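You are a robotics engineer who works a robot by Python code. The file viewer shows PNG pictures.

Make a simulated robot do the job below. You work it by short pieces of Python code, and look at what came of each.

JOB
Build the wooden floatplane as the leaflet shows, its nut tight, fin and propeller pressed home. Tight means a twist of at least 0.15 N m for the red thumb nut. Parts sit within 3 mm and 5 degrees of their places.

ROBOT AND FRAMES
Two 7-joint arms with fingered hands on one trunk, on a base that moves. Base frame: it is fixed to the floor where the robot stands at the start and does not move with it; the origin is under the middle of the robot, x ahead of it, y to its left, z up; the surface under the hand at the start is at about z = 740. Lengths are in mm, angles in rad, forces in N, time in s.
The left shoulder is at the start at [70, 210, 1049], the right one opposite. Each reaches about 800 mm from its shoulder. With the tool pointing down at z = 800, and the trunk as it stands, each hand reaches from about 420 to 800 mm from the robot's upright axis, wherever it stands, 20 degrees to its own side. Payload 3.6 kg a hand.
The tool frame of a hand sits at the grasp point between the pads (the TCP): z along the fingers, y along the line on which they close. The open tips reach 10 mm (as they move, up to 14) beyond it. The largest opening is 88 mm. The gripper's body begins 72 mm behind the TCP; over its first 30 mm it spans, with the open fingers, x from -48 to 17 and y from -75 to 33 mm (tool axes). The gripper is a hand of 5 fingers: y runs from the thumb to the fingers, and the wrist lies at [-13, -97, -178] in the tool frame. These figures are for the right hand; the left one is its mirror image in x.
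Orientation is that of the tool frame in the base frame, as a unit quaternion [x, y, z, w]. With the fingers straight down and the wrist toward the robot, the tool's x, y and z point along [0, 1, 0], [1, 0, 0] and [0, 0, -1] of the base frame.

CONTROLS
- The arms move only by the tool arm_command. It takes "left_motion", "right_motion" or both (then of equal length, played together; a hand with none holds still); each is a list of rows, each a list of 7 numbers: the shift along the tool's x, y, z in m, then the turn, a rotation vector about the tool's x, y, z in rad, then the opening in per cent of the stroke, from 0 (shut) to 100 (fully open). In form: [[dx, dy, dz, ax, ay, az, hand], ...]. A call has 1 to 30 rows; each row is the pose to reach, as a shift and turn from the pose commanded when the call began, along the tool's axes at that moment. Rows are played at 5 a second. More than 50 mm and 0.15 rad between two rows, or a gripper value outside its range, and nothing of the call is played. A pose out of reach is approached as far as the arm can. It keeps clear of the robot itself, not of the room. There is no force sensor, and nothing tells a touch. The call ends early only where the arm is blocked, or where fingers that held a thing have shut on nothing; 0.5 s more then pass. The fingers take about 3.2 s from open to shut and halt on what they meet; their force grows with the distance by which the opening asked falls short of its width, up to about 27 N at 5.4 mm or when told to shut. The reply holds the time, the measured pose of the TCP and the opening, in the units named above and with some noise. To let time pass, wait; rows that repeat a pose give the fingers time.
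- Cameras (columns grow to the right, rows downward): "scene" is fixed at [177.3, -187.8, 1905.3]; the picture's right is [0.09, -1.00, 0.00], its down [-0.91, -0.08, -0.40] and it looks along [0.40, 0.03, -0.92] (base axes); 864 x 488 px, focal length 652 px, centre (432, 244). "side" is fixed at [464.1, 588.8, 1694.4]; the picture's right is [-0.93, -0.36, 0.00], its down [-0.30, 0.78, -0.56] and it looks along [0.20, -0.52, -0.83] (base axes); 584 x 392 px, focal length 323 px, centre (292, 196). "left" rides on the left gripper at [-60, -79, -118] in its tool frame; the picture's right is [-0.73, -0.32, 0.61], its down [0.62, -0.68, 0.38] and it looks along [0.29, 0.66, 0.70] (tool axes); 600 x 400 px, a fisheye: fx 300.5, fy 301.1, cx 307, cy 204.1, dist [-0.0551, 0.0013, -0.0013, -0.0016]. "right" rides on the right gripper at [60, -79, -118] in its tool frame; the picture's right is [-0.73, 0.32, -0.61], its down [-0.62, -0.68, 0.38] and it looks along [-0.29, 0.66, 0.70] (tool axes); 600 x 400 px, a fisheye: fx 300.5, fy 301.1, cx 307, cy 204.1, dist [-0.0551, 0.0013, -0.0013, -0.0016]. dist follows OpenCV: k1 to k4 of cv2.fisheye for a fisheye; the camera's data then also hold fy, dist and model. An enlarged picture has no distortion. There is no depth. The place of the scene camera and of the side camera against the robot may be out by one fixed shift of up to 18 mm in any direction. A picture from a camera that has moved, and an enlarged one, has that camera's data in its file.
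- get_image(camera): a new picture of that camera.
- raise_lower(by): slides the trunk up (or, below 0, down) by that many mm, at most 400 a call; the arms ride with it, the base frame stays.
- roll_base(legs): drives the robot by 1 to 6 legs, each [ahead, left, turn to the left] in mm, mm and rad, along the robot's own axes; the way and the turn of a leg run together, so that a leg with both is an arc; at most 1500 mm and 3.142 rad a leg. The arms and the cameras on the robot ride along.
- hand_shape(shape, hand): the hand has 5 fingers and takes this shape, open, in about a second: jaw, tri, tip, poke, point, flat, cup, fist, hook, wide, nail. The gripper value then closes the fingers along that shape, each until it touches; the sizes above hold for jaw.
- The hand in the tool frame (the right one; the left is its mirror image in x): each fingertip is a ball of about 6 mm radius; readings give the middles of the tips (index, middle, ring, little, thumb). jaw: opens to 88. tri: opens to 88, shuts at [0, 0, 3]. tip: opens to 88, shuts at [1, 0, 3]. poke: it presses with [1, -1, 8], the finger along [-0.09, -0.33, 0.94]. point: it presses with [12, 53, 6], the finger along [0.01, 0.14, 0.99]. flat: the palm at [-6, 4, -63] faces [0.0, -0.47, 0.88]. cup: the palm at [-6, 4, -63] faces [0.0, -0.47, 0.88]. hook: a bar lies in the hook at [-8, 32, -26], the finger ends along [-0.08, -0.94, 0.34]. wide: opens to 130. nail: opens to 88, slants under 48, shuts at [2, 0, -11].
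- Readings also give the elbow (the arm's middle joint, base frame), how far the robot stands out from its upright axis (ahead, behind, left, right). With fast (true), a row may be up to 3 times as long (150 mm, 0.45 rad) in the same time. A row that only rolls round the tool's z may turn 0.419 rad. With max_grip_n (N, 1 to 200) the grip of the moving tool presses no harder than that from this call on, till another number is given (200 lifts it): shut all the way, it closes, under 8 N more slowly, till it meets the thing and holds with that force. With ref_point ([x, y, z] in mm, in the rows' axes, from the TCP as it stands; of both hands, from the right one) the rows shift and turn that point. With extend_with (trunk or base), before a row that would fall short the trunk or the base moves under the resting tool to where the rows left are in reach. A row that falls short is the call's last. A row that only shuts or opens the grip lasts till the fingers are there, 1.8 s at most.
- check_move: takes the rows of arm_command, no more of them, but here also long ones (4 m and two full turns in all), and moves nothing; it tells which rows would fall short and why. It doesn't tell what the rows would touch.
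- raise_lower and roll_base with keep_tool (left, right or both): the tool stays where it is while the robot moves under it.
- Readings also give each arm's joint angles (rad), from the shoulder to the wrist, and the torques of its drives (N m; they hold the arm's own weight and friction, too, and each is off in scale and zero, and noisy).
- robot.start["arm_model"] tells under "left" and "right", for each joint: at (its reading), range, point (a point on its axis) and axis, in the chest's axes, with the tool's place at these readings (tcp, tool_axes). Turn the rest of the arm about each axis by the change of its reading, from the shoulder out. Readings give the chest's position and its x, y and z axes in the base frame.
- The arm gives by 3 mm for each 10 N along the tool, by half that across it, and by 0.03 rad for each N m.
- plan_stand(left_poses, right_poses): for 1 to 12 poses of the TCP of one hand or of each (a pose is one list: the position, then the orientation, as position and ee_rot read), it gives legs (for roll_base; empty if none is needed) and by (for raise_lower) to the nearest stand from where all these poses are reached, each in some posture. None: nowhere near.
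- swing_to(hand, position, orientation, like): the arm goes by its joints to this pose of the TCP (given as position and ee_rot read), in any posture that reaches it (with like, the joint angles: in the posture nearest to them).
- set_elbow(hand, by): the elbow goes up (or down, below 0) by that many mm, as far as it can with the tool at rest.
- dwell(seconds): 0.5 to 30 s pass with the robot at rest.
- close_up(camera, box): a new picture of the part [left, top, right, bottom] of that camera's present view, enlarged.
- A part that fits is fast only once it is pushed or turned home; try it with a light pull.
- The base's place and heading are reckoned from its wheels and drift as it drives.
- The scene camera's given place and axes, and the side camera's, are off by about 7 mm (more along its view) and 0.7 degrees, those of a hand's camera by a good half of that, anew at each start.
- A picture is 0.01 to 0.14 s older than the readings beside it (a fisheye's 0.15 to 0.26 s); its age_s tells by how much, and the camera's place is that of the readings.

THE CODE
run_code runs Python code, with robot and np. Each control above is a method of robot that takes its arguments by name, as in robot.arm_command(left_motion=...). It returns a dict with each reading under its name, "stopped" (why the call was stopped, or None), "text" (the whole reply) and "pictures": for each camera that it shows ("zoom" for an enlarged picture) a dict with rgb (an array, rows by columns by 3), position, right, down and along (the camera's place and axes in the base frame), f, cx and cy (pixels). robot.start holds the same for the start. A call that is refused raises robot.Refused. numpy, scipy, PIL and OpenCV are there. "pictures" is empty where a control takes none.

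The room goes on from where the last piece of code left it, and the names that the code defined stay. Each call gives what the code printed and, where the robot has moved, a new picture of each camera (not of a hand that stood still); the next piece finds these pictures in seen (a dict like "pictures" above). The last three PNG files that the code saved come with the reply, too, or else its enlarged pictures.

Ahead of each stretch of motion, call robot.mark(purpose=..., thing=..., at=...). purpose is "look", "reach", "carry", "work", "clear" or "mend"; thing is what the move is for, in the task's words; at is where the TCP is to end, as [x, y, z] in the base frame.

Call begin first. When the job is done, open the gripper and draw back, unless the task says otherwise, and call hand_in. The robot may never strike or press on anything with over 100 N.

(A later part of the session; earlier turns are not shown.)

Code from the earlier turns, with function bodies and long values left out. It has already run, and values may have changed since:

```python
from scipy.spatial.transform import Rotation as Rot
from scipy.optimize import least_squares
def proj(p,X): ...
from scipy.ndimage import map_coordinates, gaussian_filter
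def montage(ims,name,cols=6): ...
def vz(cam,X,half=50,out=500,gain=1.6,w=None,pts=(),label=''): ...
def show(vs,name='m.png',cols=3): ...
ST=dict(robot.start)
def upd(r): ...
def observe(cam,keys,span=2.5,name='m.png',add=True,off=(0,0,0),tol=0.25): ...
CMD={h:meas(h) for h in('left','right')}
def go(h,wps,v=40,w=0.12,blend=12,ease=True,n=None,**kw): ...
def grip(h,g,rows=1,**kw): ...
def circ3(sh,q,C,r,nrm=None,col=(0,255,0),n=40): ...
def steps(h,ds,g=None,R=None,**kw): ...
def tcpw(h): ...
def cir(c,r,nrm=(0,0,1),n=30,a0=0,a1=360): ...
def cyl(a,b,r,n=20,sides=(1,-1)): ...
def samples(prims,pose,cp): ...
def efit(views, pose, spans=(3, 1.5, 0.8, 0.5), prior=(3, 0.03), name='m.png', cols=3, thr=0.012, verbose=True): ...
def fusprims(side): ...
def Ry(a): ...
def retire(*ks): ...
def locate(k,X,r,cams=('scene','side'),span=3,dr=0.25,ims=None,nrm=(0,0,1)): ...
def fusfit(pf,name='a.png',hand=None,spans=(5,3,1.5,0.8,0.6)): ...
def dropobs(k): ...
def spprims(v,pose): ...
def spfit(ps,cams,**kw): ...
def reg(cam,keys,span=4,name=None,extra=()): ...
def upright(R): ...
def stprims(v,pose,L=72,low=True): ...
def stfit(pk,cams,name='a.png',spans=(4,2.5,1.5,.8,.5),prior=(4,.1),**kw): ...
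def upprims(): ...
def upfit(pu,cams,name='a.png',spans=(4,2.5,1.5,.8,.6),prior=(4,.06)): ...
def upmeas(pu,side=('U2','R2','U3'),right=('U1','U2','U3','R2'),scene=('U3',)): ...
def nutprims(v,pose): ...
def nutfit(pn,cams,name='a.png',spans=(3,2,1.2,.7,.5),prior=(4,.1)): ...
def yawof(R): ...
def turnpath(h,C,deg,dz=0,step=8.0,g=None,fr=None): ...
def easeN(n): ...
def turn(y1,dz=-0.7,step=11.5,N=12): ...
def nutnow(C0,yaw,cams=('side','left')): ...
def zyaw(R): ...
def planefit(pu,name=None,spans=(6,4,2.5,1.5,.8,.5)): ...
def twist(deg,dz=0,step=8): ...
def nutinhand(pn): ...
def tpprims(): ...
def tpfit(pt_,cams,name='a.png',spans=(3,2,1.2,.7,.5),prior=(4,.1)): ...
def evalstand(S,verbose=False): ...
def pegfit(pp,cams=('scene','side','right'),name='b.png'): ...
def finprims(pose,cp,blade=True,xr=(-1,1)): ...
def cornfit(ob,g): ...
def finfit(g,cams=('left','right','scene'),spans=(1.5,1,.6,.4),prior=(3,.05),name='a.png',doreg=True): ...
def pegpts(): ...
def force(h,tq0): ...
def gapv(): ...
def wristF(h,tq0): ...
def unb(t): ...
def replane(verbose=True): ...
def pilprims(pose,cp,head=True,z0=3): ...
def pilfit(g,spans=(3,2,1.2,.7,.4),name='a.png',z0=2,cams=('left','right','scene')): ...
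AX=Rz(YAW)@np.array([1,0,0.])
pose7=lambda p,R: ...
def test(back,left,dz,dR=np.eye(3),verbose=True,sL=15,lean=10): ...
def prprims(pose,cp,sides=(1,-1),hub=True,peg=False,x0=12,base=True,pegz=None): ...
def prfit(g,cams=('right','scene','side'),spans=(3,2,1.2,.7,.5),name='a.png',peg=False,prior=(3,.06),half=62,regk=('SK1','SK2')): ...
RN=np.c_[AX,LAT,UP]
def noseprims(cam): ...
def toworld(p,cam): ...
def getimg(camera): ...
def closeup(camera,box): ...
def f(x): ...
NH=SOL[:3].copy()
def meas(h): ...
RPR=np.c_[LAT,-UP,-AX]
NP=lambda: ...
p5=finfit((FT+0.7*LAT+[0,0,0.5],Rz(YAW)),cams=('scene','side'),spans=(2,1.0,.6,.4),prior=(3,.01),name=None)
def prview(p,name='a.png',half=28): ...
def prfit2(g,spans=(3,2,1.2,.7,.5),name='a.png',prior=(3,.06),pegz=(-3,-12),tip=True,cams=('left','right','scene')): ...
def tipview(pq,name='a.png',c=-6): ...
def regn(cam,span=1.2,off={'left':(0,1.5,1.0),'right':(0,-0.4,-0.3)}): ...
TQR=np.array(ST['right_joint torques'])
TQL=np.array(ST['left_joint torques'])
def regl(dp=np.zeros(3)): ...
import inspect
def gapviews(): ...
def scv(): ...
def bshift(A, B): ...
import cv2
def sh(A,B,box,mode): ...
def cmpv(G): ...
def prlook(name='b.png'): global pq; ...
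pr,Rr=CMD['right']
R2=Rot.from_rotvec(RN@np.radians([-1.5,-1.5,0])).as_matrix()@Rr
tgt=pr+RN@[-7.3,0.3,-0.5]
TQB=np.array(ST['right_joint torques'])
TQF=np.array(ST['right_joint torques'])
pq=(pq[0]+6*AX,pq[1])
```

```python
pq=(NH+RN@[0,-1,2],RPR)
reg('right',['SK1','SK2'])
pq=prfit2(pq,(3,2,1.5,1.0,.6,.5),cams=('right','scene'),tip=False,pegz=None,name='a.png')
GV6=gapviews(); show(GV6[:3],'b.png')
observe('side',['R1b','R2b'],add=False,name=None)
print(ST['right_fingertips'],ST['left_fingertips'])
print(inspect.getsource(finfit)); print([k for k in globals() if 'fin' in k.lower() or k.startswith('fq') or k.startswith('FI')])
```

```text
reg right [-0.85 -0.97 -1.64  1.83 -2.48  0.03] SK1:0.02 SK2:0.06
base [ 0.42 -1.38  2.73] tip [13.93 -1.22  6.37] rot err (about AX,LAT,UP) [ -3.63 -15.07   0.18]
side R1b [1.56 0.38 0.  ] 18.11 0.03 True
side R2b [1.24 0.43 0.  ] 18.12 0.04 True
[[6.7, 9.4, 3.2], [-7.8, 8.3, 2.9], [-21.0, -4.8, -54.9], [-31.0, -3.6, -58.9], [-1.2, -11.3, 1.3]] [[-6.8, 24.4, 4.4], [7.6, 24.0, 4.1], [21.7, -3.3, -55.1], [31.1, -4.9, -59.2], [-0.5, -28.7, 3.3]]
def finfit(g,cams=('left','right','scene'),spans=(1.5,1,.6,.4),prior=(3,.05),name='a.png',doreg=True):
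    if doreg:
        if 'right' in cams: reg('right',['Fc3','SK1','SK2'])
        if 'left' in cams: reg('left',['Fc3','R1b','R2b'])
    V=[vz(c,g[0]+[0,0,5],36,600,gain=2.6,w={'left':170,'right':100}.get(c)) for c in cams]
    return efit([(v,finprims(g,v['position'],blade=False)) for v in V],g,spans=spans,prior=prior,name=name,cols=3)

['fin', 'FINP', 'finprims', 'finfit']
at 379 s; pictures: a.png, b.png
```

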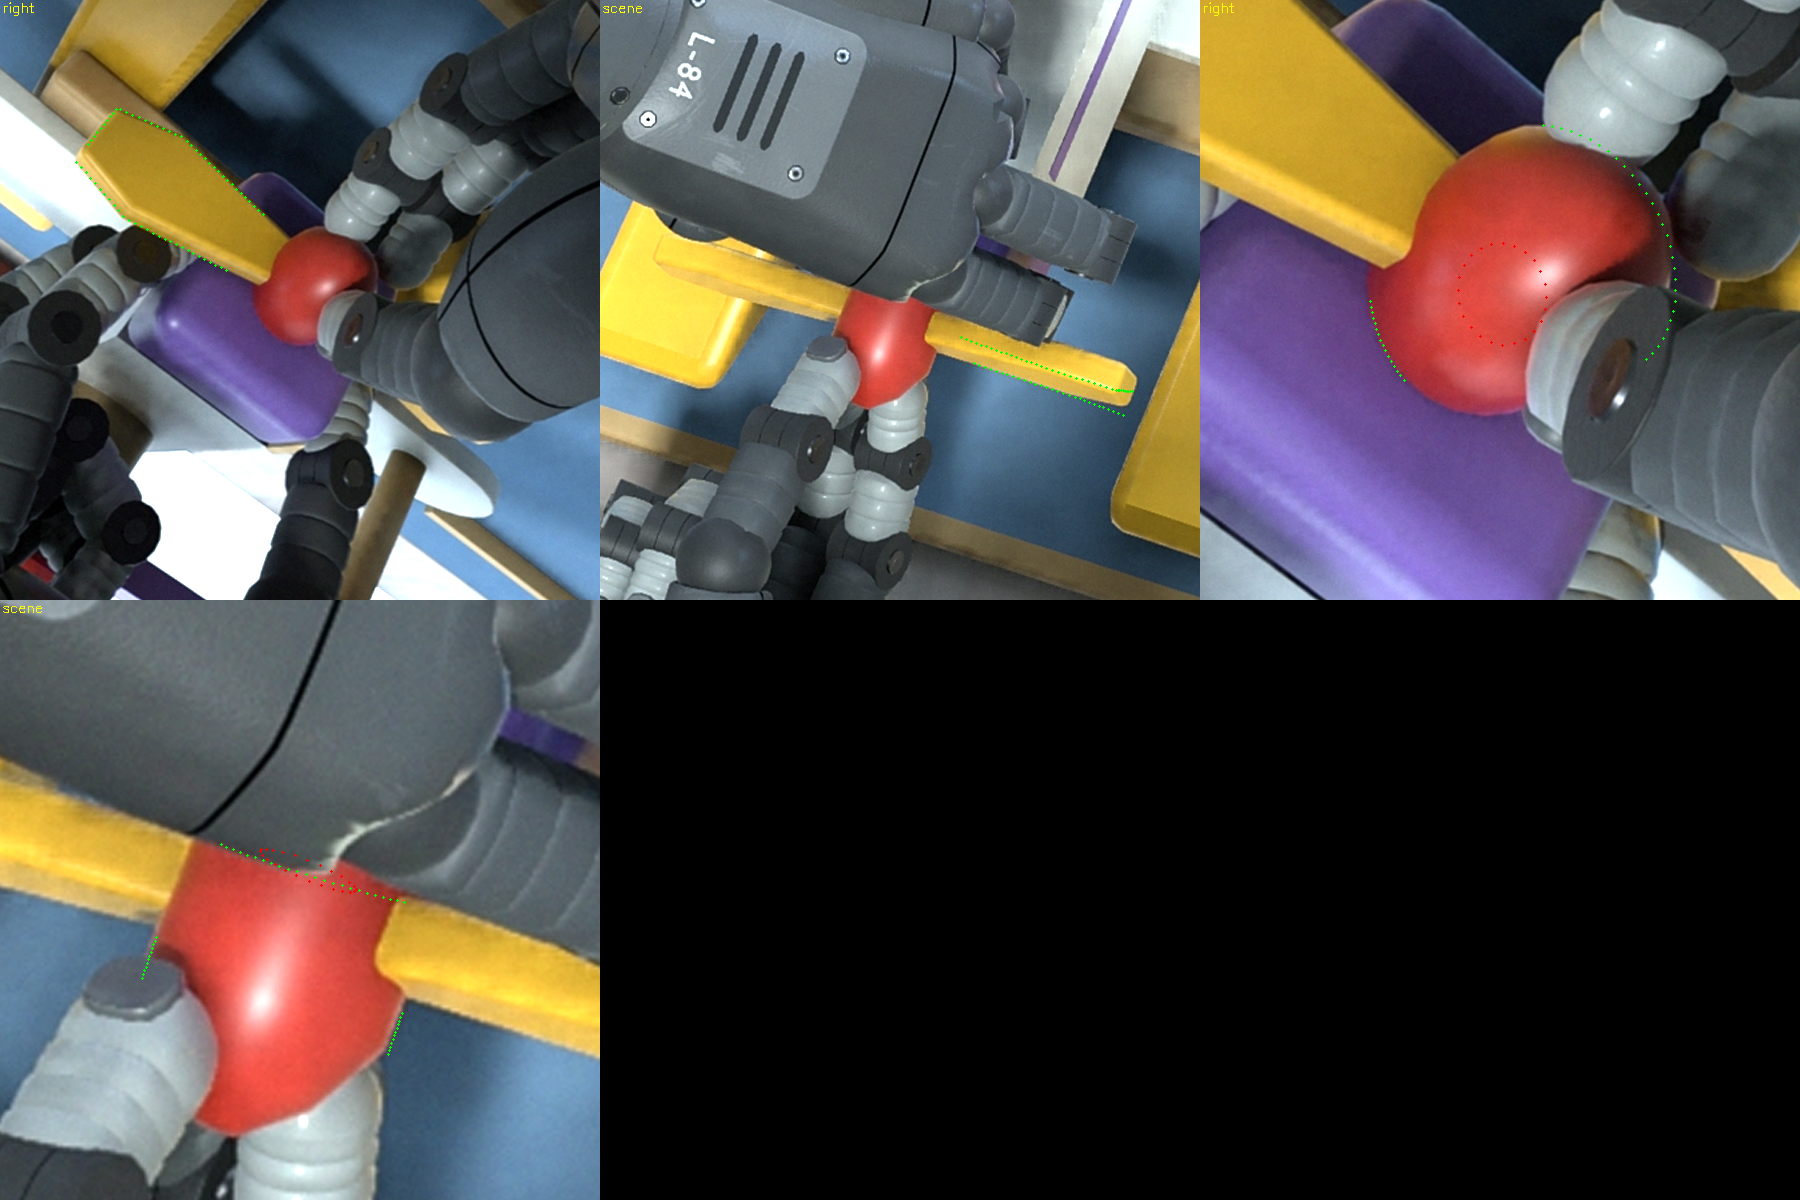

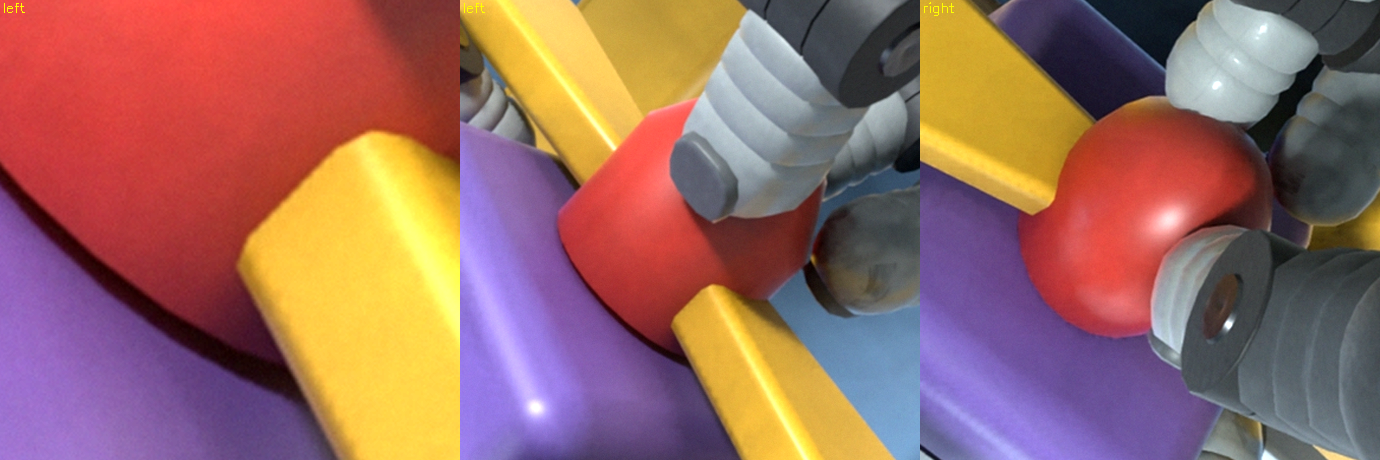

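```python
def prfit3(g,cams=('right','scene'),spans=(2,1.2,.8,.5,.4),prior=(3,.04),name='a.png',both=()):
    L=[]
    for c in cams:
        v=vz(c,g[0],66,620,gain=2.3,w={'right':260,'left':300}.get(c)); L.append((v,prprims(g,v['position'],sides=(1,-1) if c in both else (-1,),hub=False,base=False,x0=30 if c=='scene' and c not in both else 17)))
    for c in cams:
        v=vz(c,g[0]+5*g[1][:,2],24,620,gain=2.5,w=140 if c in('left','right') else None); cc=g[1].T@(v['position']-g[0]); a=np.degrees(np.arctan2(cc[1],cc[0]))
        if c=='right': pr=[cir([0,0,0.5],11,n=30,a0=a-20,a1=a+50),cir([0,0,14.5],11,n=30,a0=a+100,a1=a+260)]
        elif c=='left': pr=[cir([0,0,0.5],11,n=30,a0=a-70,a1=a+50),cyl([0,0,1],[0,0,14],11,16)]
        else: pr=[cyl([0,0,10.5],[0,0,14],11,12)]
        L.append((v,pr))
    p=efit(L,g,spans=spans,prior=prior,name=name,verbose=True,cols=3 if len(cams)==3 else 2)
    print('base',(p[0]-NH)@RN,'rot err (about AX,LAT,UP)',np.degrees(RN.T@Rot.from_matrix(p[1]@RPR.T).as_rotvec())); return p
reg('right',['SK1','SK2'])
for roll in (0,-4):
    pq=prfit3((NH+RN@[1.5,-1.5,1],Rot.from_rotvec(AX*np.radians(roll)).as_matrix()@RPR),spans=(3,2,1.2,.8,.5,.4))
```

```text
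reg right [-0.85 -0.97 -1.53  1.8  -2.69  0.17] SK1:0.03 SK2:0.04
efit [456.79  82.58 823.71] ypr [ 78.15   2.95 -86.75] sd [0.3  0.12 0.17] [0.25 0.55 0.43] right:68/0.10 scene:49/0.08 right:52/0.04 scene:24/0.11
base [ 2.04 -1.15 -0.18] rot err (about AX,LAT,UP) [-3.02  3.18  2.56]
efit [457.04  82.51 823.59] ypr [ 77.82   3.1  -86.61] sd [0.3  0.11 0.17] [0.26 0.49 0.43] right:68/0.11 scene:51/0.08 right:52/0.05 scene:24/0.12
base [ 2.29 -1.15 -0.3 ] rot err (about AX,LAT,UP) [-3.17  3.33  2.23]
at 379 s; pictures: a.png
```

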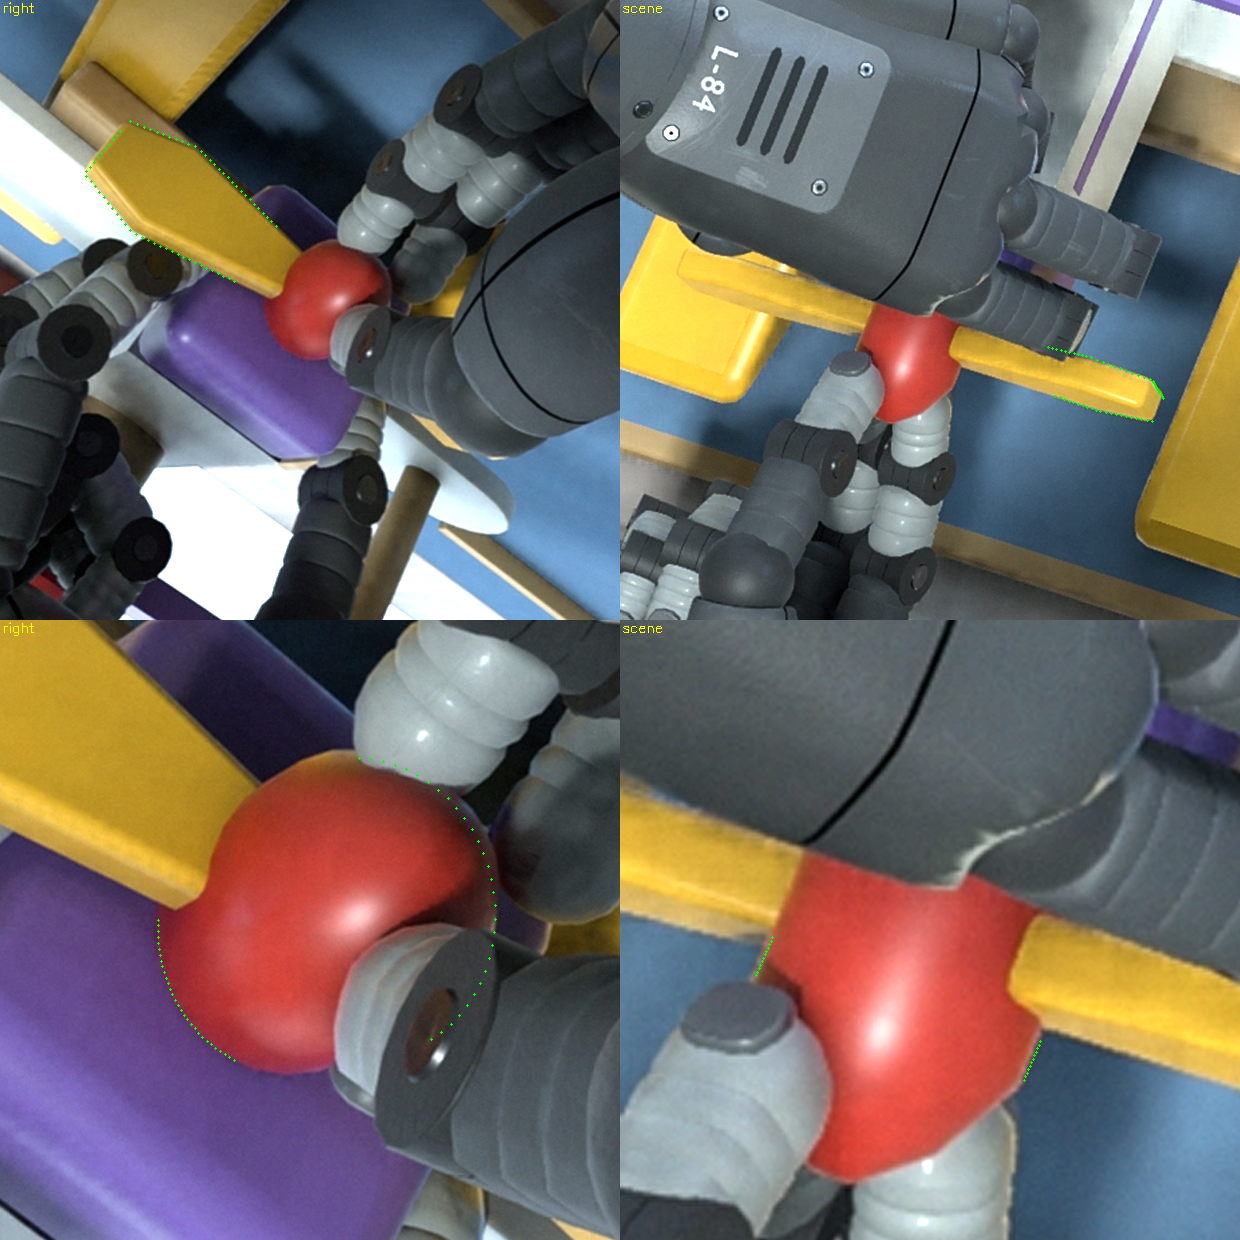

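```python
for dl in (1.5,3.5):
    p6=finfit((p5[0]+RN@[1.3,dl,0],p5[1]),cams=('scene','side'),spans=(3,2,1.2,.7,.4),doreg=False)
    print((p6[0]-p5[0])@RN, np.degrees(Rot.from_matrix(p6[1]@p5[1].T).as_rotvec()))
show([vz('scene',[570,55,850],150,900,gain=1.6),vz('side',[570,55,830],170,900,gain=1.6)],'b.png')
```

```text
efit [668.83  31.06 852.58] ypr [-14.52  -0.09  -1.34] sd [0.09 0.06 0.1 ] [0.44 0.51 0.2 ] scene:125/0.06 side:133/0.13
[ 1.57  2.13 -0.06] [-1.02  0.25  0.59]
efit [668.83  31.07 852.56] ypr [-14.54   0.23  -1.32] sd [0.09 0.06 0.1 ] [0.45 0.45 0.2 ] scene:132/0.07 side:133/0.11
[ 1.57  2.14 -0.07] [-0.92  0.54  0.57]
at 379 s; pictures: a.png, b.png
```

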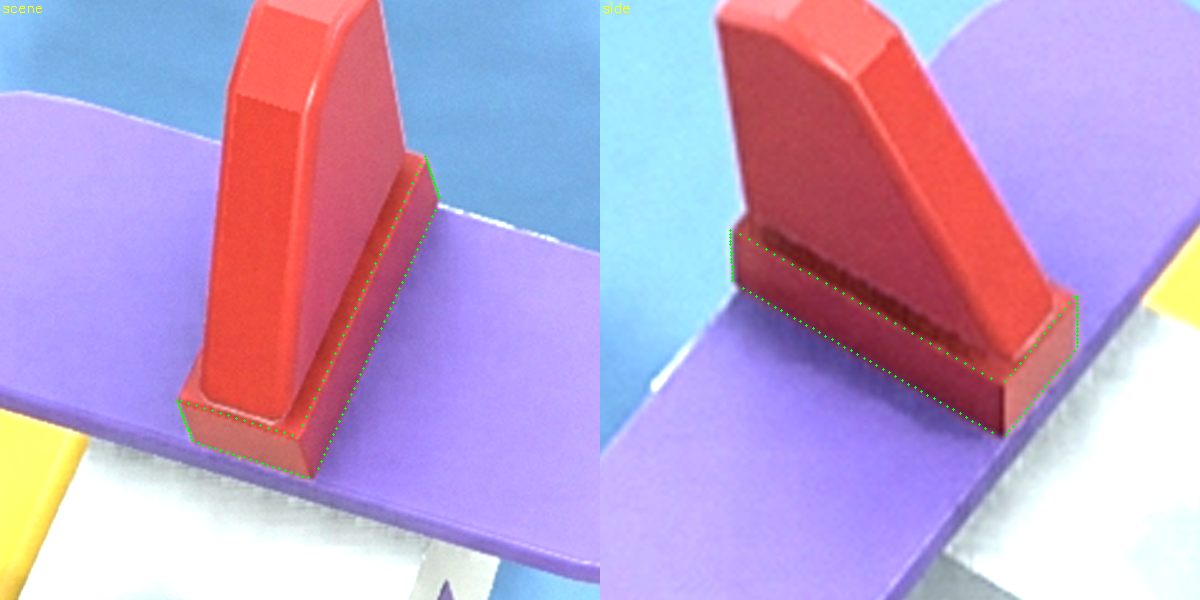

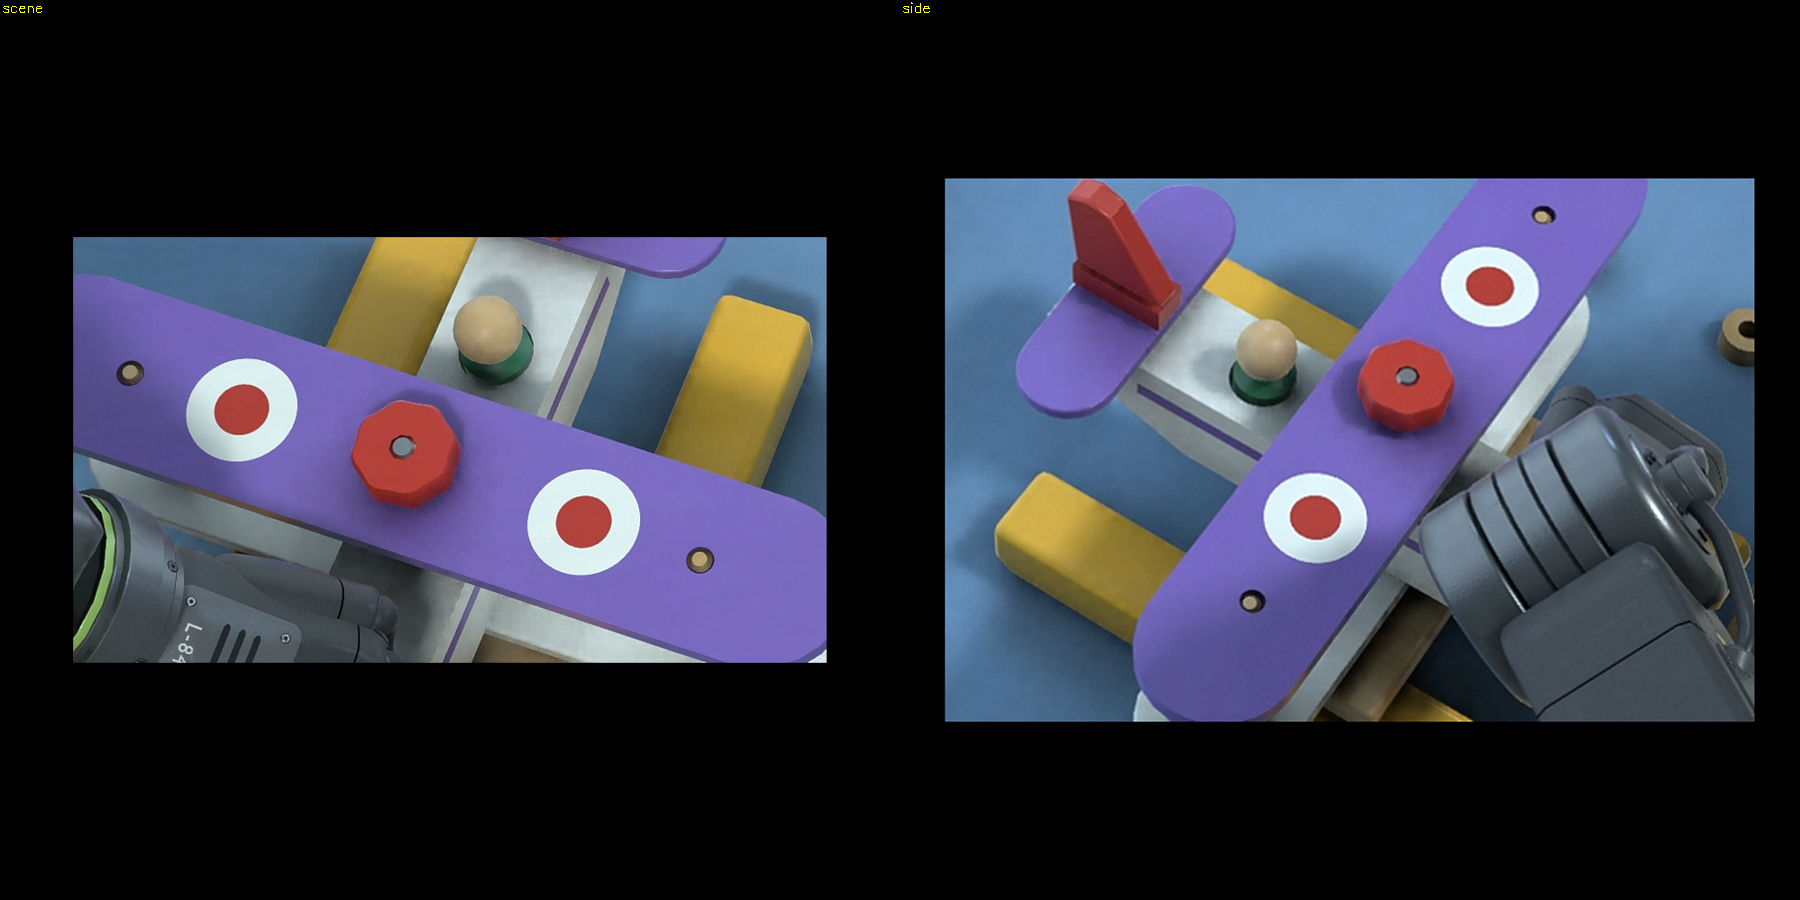

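```python
T,Rt=tcpw('right')
tips=[T+Rt@np.array(t) for t in ST['right_fingertips']]
print([(n,np.round((tips[i]-pq[0])@RN,1).tolist()) for n,i in (('index',0),('middle',1),('thumb',4))])
print('dome centre in tool',Rt.T@(pq[0]-19*AX-T))
V=[vz('right',pq[0]-14*AX,26,620,gain=2.6,w=130),vz('scene',pq[0]-14*AX,26,620,gain=2.0),vz('left',pq[0]-14*AX,26,620,gain=2.6,w=130)]
for v in V[:2]:
    for i in (0,1,4):
        d=tips[i]-v['position']; circ3(v['show'],v,tips[i],6,d/np.linalg.norm(d),n=40)
    for s,r in ((14.5,11),(20,9),(25,4.5)): circ3(v['show'],v,pq[0]+s*pq[1][:,2],r,pq[1][:,2],n=30,col=(0,255,255))
show(V,'b.png')
```

```text
right registered true-cmd [-2.23  0.16 -0.96] [-1.88  4.07  0.8 ]
[('index', [-18.0, -4.1, -10.7]), ('middle', [-18.1, 10.4, -10.5]), ('thumb', [-21.8, 5.0, 9.2])]
dome centre in tool [ 3.24 -1.62  3.22]
at 379 s; pictures: b.png
```

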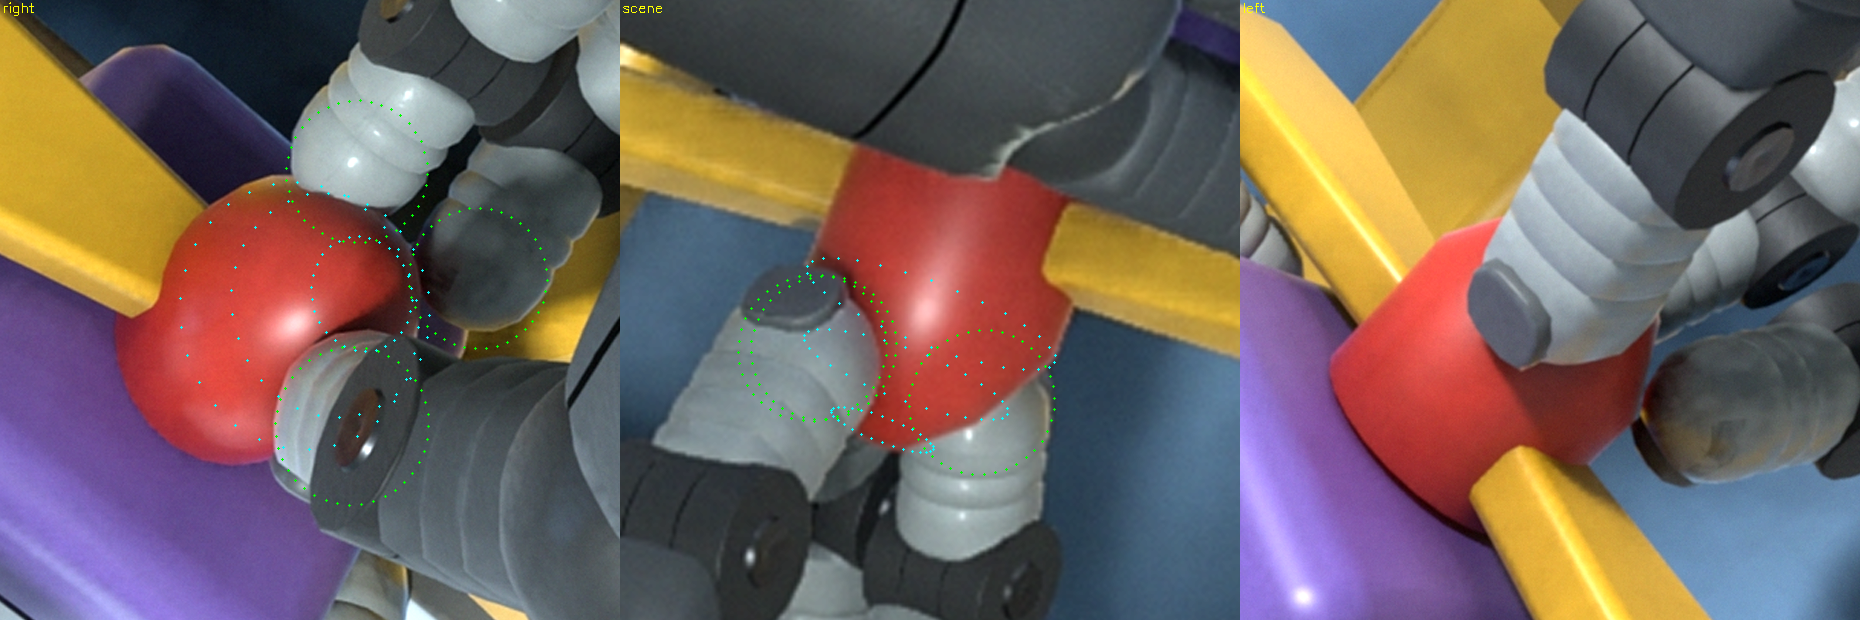

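```python
pr,Rr=CMD['right']; c=pq[0]-19*AX+(pr-T)
dR=Rot.from_rotvec(AX*np.radians(3.0)).as_matrix()
tgt=c+dR@(pr-c)
robot.mark(purpose='work',thing='propeller',at=list(tgt+6*AX))
go('right',[(tgt,dR@Rr,0)],n=2)
force('right',TQF); force('left',TQL)
reg('right',['SK1','SK2'])
pq=prfit3((pq[0],Rot.from_rotvec(AX*np.radians(-1.5)).as_matrix()@RPR),spans=(3,2,1.2,.8,.5,.4))
observe('scene',['R1b','R2b'],add=False,name=None)
GV7=gapviews(); show(GV7[:3],'b.png')
```

```text
right t 380.1 cmd [438.81  91.03 822.6 ] meas-cmd [-1.51  3.77 -1.4 ] mrad [-0.63  3.63  4.48] w 6.1 q [1.197, 0.195, -2.243, 1.569, 0.084, -1.4, -0.871] chest z 1224.0
right force exerted [ 3.67 -1.81 -1.2 ]
left force exerted [-2.29  5.95  3.31]
reg right [-1.02 -0.31 -2.28  0.57 -2.83 -1.19] SK1:0.08 SK2:0.11
efit [458.97  81.6  823.37] ypr [ 75.35   3.41 -84.56] sd [0.3  0.12 0.16] [0.28 0.54 0.41] right:67/0.10 scene:50/0.08 right:54/0.07 scene:24/0.09
base [ 4.39 -1.55 -0.53] rot err (about AX,LAT,UP) [-3.4   5.44 -0.32]
scene R1b [2.93 0.14 0.  ] 18.06 0.01 True
scene R2b [2.2  0.33 0.  ] 18.07 0.02 True
at 380 s; pictures: scene, right, side, a.png, b.png
```

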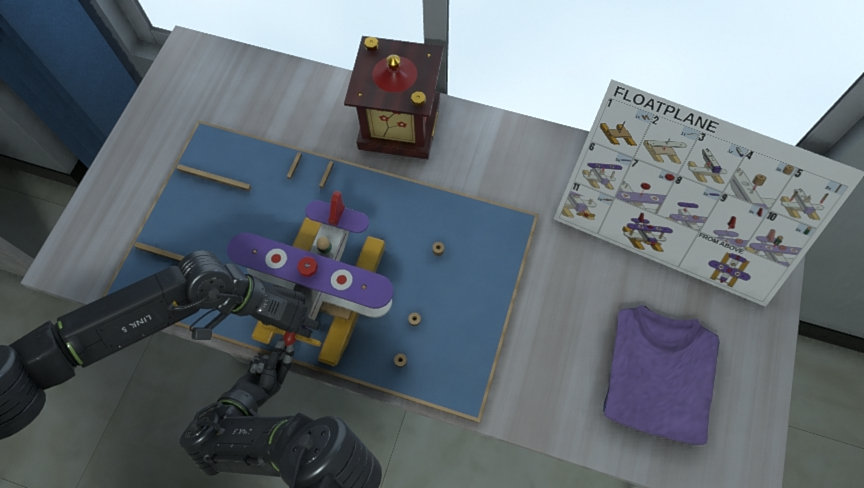

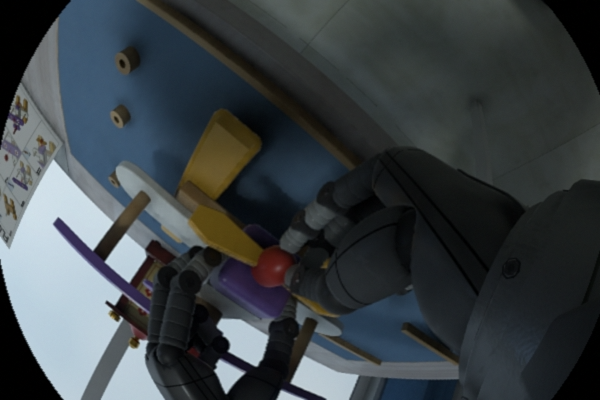

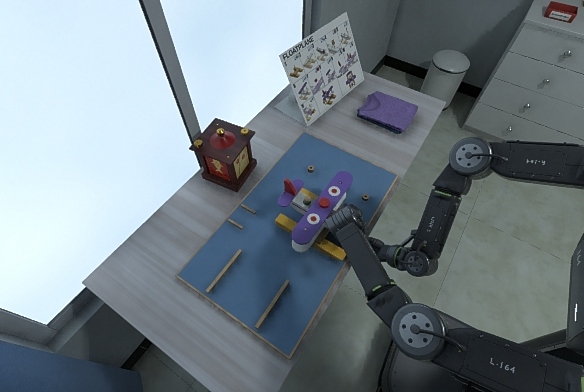

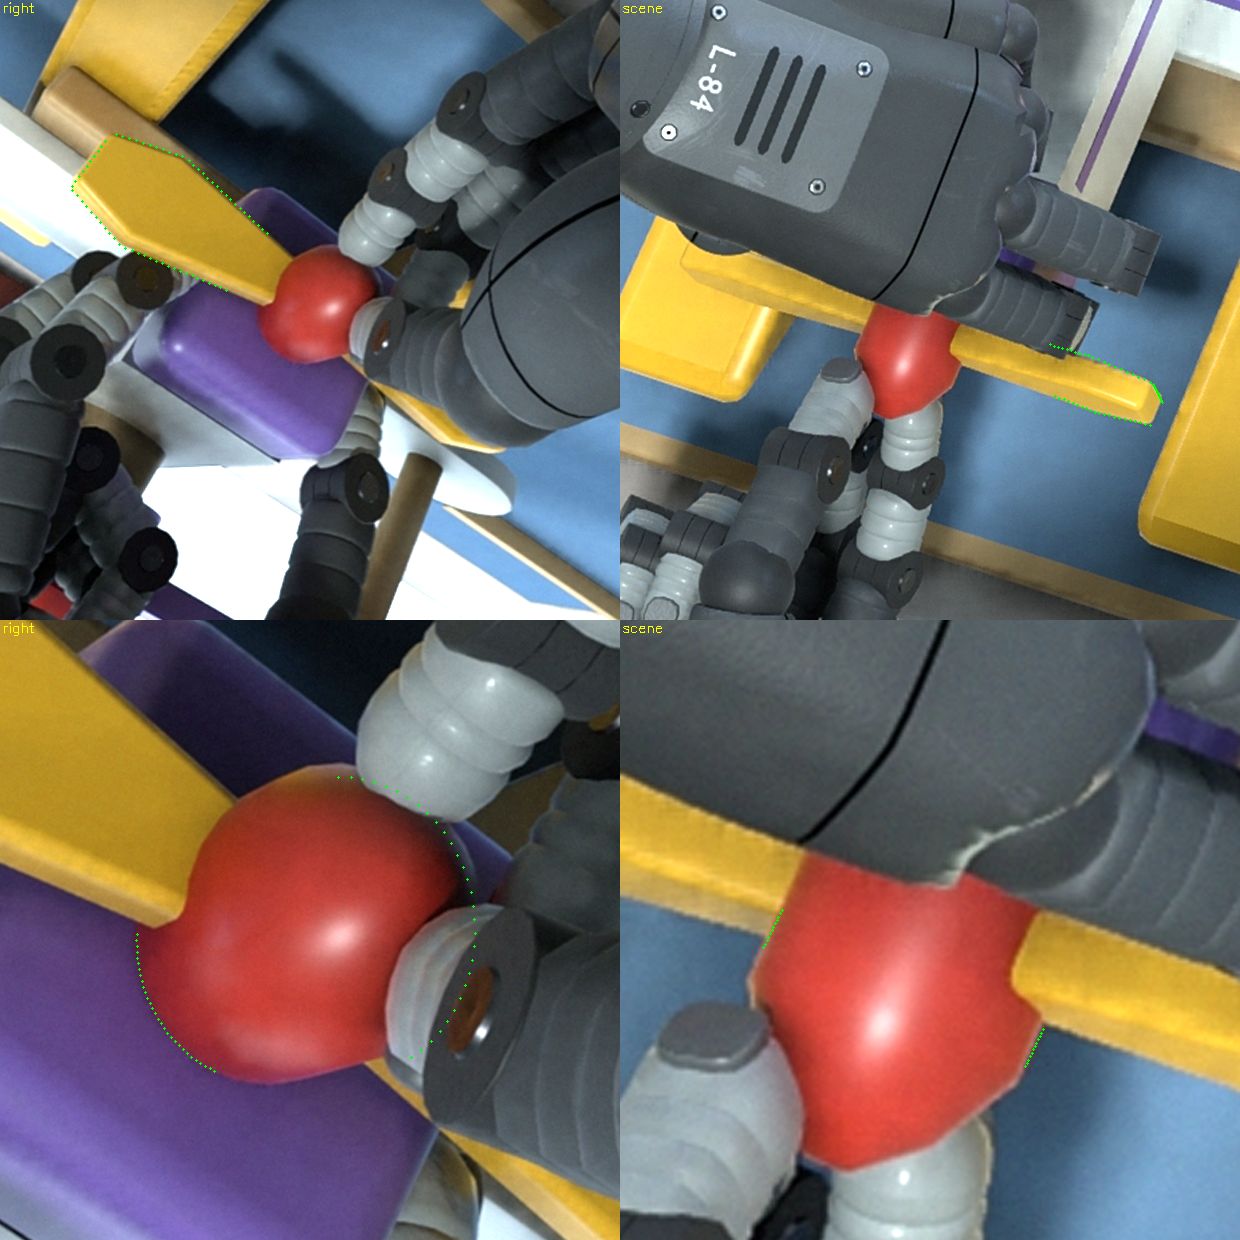

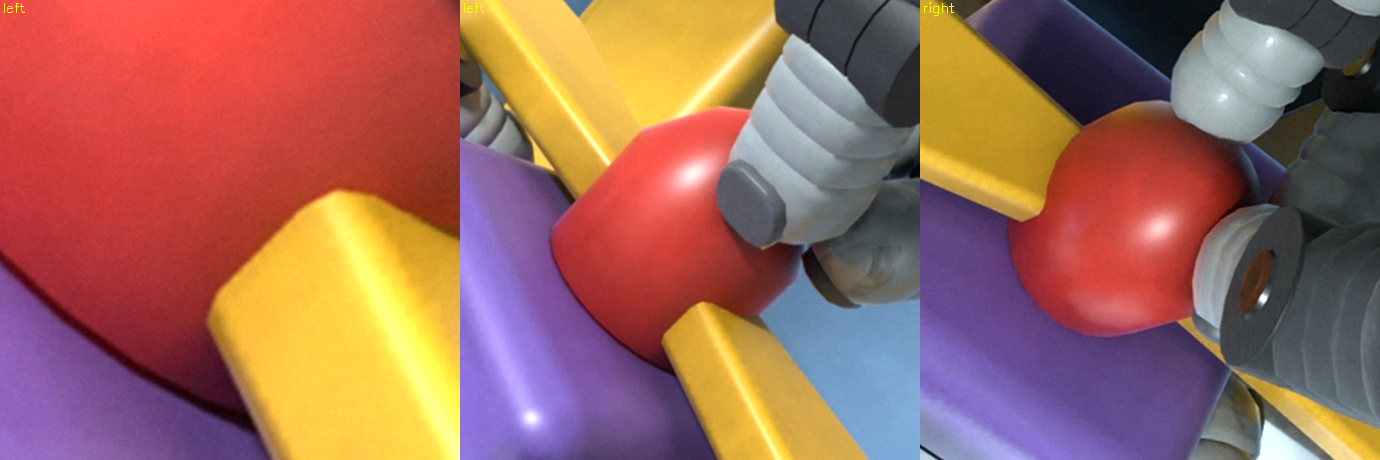

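```python
def bladefit(g,cams=('left','scene','right'),spans=(3,2,1.2,.8,.5,.4),name='a.png',sides={'left':(1,-1),'scene':(1,-1),'right':(-1,),'side':(1,-1)},x0={'scene':30},hubc=('left','right'),pitch=0.0,sh0={}):
    # one rotation for all views, each view with a shift of its own
    Vs=[vz(c,g[0],68,900,gain=2.2,w={'right':260,'left':300}.get(c)) for c in cams]
    ims=[cv2.GaussianBlur(np.log(v['rgb'].astype(np.float32)+15),(0,0),1.0) for v in Vs]
    e0=RN.T@Rot.from_matrix(g[1]@RPR.T).as_rotvec(); x=np.r_[e0[0],e0[2],np.concatenate([sh0.get(c,np.zeros(3)) for c in cams])]
    Rof=lambda x:Rot.from_rotvec(RN@[x[0],pitch,x[1]]).as_matrix()@RPR
    def prims(c,v,P):
        pr=prprims(P,v['position'],sides=sides[c],hub=False,base=False,x0=x0.get(c,17)); cc=P[1].T@(v['position']-P[0]); a=np.degrees(np.arctan2(cc[1],cc[0]))
        if c in hubc: pr.append(cir([0,0,0.5],11,n=30,a0=a-(20 if c=='right' else 60),a1=a+(50 if c=='right' else 30)))
        return pr
    for sp in spans:
        D=[]
        for i,(c,v,im) in enumerate(zip(cams,Vs,ims)):
            p,R=g[0]+x[2+3*i:5+3*i],Rof(x); M_,T_=samples(prims(c,v,(p,R)),(p,R),v['position']); X=p+M_@R.T; uv=proj(v,X); t=proj(v,X+0.1*T_@R.T)-uv; t/=np.linalg.norm(t,axis=1)[:,None]; nn=np.c_[-t[:,1],t[:,0]]
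            k=v['f']/((X-v['position'])@v['along']); o=np.linspace(-sp,sp,41); S=uv[:,None]+nn[:,None]*(o[None,:]*k[:,None])[...,None]-.5
            def at(S): return np.stack([map_coordinates(im[...,c],[S[...,1],S[...,0]],order=1,mode='nearest') for c in range(3)],-1)
            gg=np.linalg.norm(sum(at(S+nn[:,None]*.7+t[:,None]*j)-at(S-nn[:,None]*.7+t[:,None]*j) for j in(-2,-1,0,1,2))/5,axis=-1)
            j=(gg*np.exp(-(o/sp)**2*0.3)).argmax(1); ii=np.arange(len(j)); ok=(j>0)&(j<40)&(gg[ii,j]>0.012)
            D.append((v,M_[ok],(S[ii,j]+.5)[ok],nn[ok],k[ok]))
        def f(x):
            R=Rof(x); return np.concatenate([((proj(v,g[0]+x[2+3*i:5+3*i]+M_@R.T)-e)*n).sum(1)/k/0.3 for i,(v,M_,e,n,k) in enumerate(D)]+[np.repeat(x[2:]/2/4,16)])
        s=least_squares(f,x,loss='cauchy',f_scale=max(sp/2,.4),x_scale=[.01,.01]+[1]*(len(x)-2)); x=s.x
    sd=np.sqrt(np.diag(np.linalg.inv(s.jac.T@s.jac))); out=[]
    for i,(c,v) in enumerate(zip(cams,Vs)):
        p,R=g[0]+x[2+3*i:5+3*i],Rof(x); sh_=v['show'].copy()
        for a in proj(v,p+samples(prims(c,v,(p,R)),(p,R),v['position'])[0]@R.T): cv2.circle(sh_,(int(round(a[0]-.5)),int(round(a[1]-.5))),1,(0,255,0),-1)
        out.append(sh_); print(c,'base',(p-NH)@RN)
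    if name: montage(out,name,2)
    print('roll,yaw',np.degrees(x[:2]),'sd',np.degrees(sd[:2])); return x
x=bladefit((NH+RN@[3.2,-1.5,0],Rot.from_rotvec(RN@np.radians([-4,0,1])).as_matrix()@RPR))
```

```text
left base [5.41 1.02 1.16]
scene base [ 2.7  -1.76  0.62]
right base [ 4.09 -1.59 -0.11]
roll,yaw [-3.27  1.11] sd [0.16 0.07]
at 380 s; pictures: a.png
```

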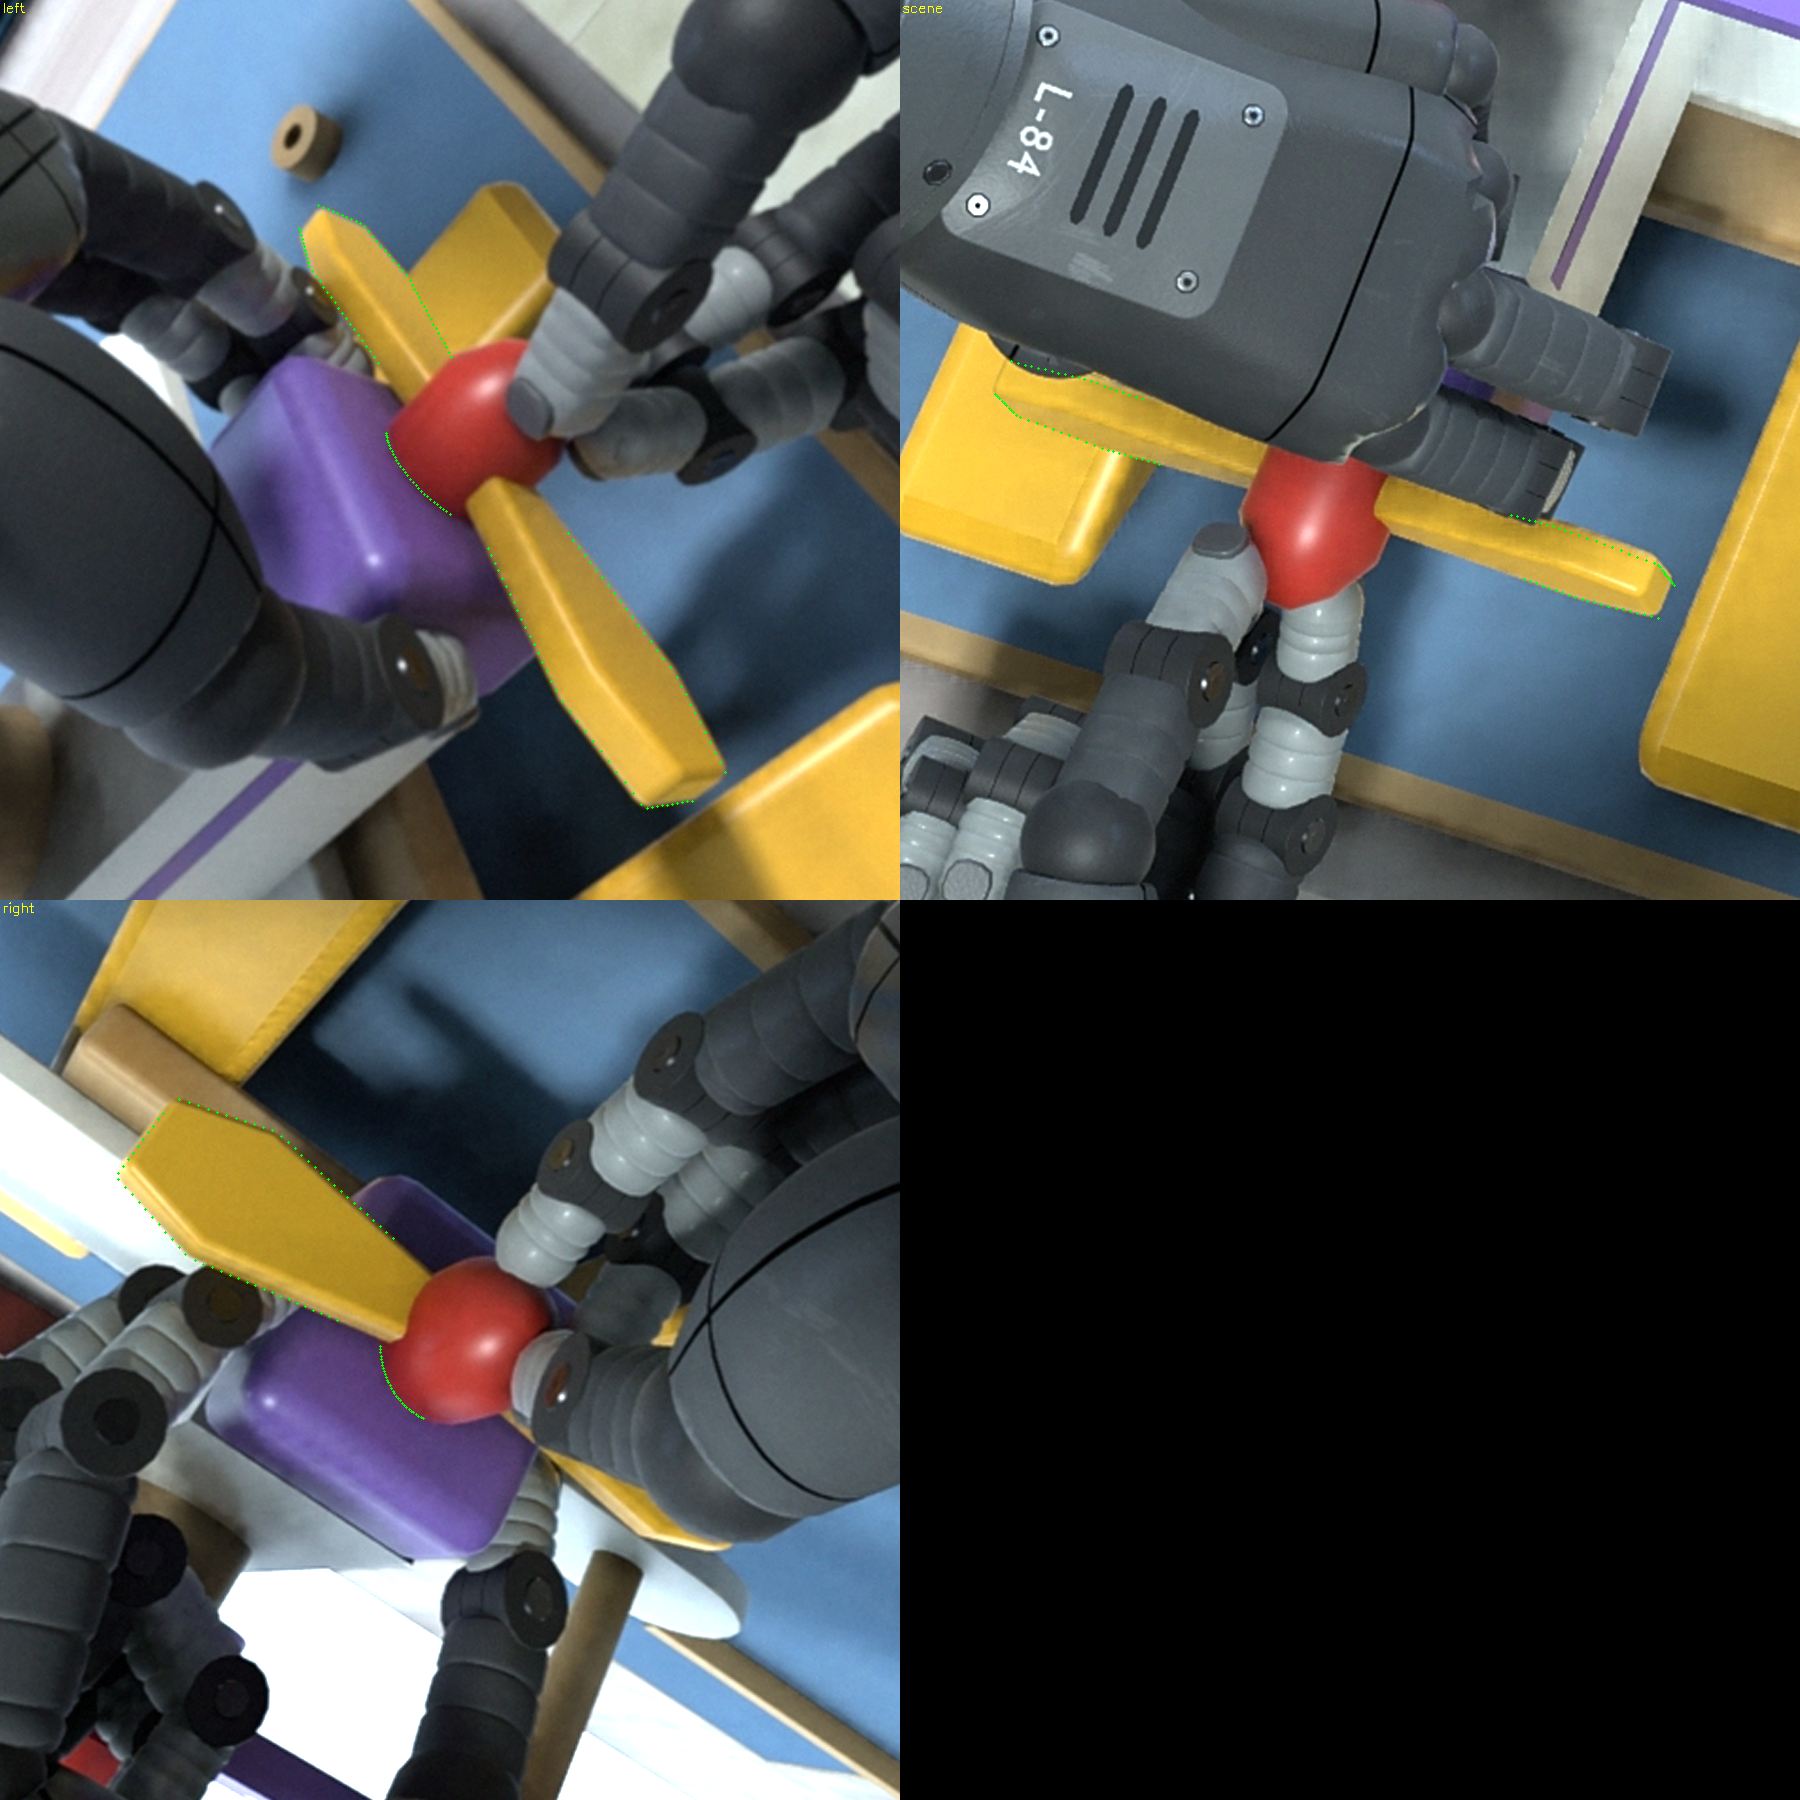

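```python
pr,Rr=CMD['right']; tgt=pr+RN@[-4.5,-2.4,2.3]
robot.mark(purpose='work',thing='propeller',at=list(tgt+9*AX))
steps('right',[RN@[-2.2,-0.2,0.3],RN@[-4.2,-1.3,1.3],RN@[-4.5,-2.4,2.3]])
force('right',TQF); force('left',TQL)
reg('right',['SK1','SK2'])
x=bladefit((NH+RN@[3.2,-1.5,0],Rot.from_rotvec(RN@np.radians([-3.3,0,1])).as_matrix()@RPR),name=None)
pq=(NH+RN@[3.2,-1.5,0]+x[8:11],Rot.from_rotvec(RN@[x[0],0,x[1]]).as_matrix()@RPR)
def tiprel():
    T,Rt=tcpw('right'); tips=[T+Rt@np.array(t) for t in ST['right_fingertips']]
    print([(n,np.round((tips[i]-pq[0])@RN,1).tolist()) for n,i in (('index',0),('middle',1),('thumb',4))]); return tips
tips=tiprel()
observe('scene',['R1b','R2b'],add=False,name=None)
V=[vz('right',pq[0]-16*AX,30,620,gain=2.6,w=130),vz('scene',pq[0]-16*AX,30,620,gain=2.0),vz('left',pq[0]-16*AX,30,620,gain=2.6,w=130)]
show(V,'b.png')
```

```text
right t 381.3 cmd [433.85  89.83 824.9 ] meas-cmd [-0.35  2.97 -2.8 ] mrad [0.35 4.56 7.63] w 0.0 q [1.157, 0.232, -2.183, 1.588, 0.038, -1.415, -0.922] chest z 1225.6
right force exerted [-1.62 -2.12  2.06]
left force exerted [-1.5   6.67  1.32]
reg right [-1.02 -0.56 -1.4   1.14 -3.18 -0.14] SK1:0.04 SK2:0.03
left base [5.27 0.55 2.3 ]
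scene base [ 3.01 -2.22  0.68]
right base [ 3.95 -2.06  0.73]
roll,yaw [-3.29  1.48] sd [0.16 0.07]
right registered true-cmd [-1.36  1.62 -3.05] [-3.33  3.85  6.35]
[('index', [-22.7, -4.8, -8.9]), ('middle', [-24.7, 9.5, -4.4]), ('thumb', [-26.5, 6.0, 4.0])]
scene R1b [3.43 0.08 0.  ] 17.98 0.06 True
scene R2b [2.69 0.34 0.  ] 18.06 0.02 True
at 381 s; pictures: scene, right, side, b.png
```

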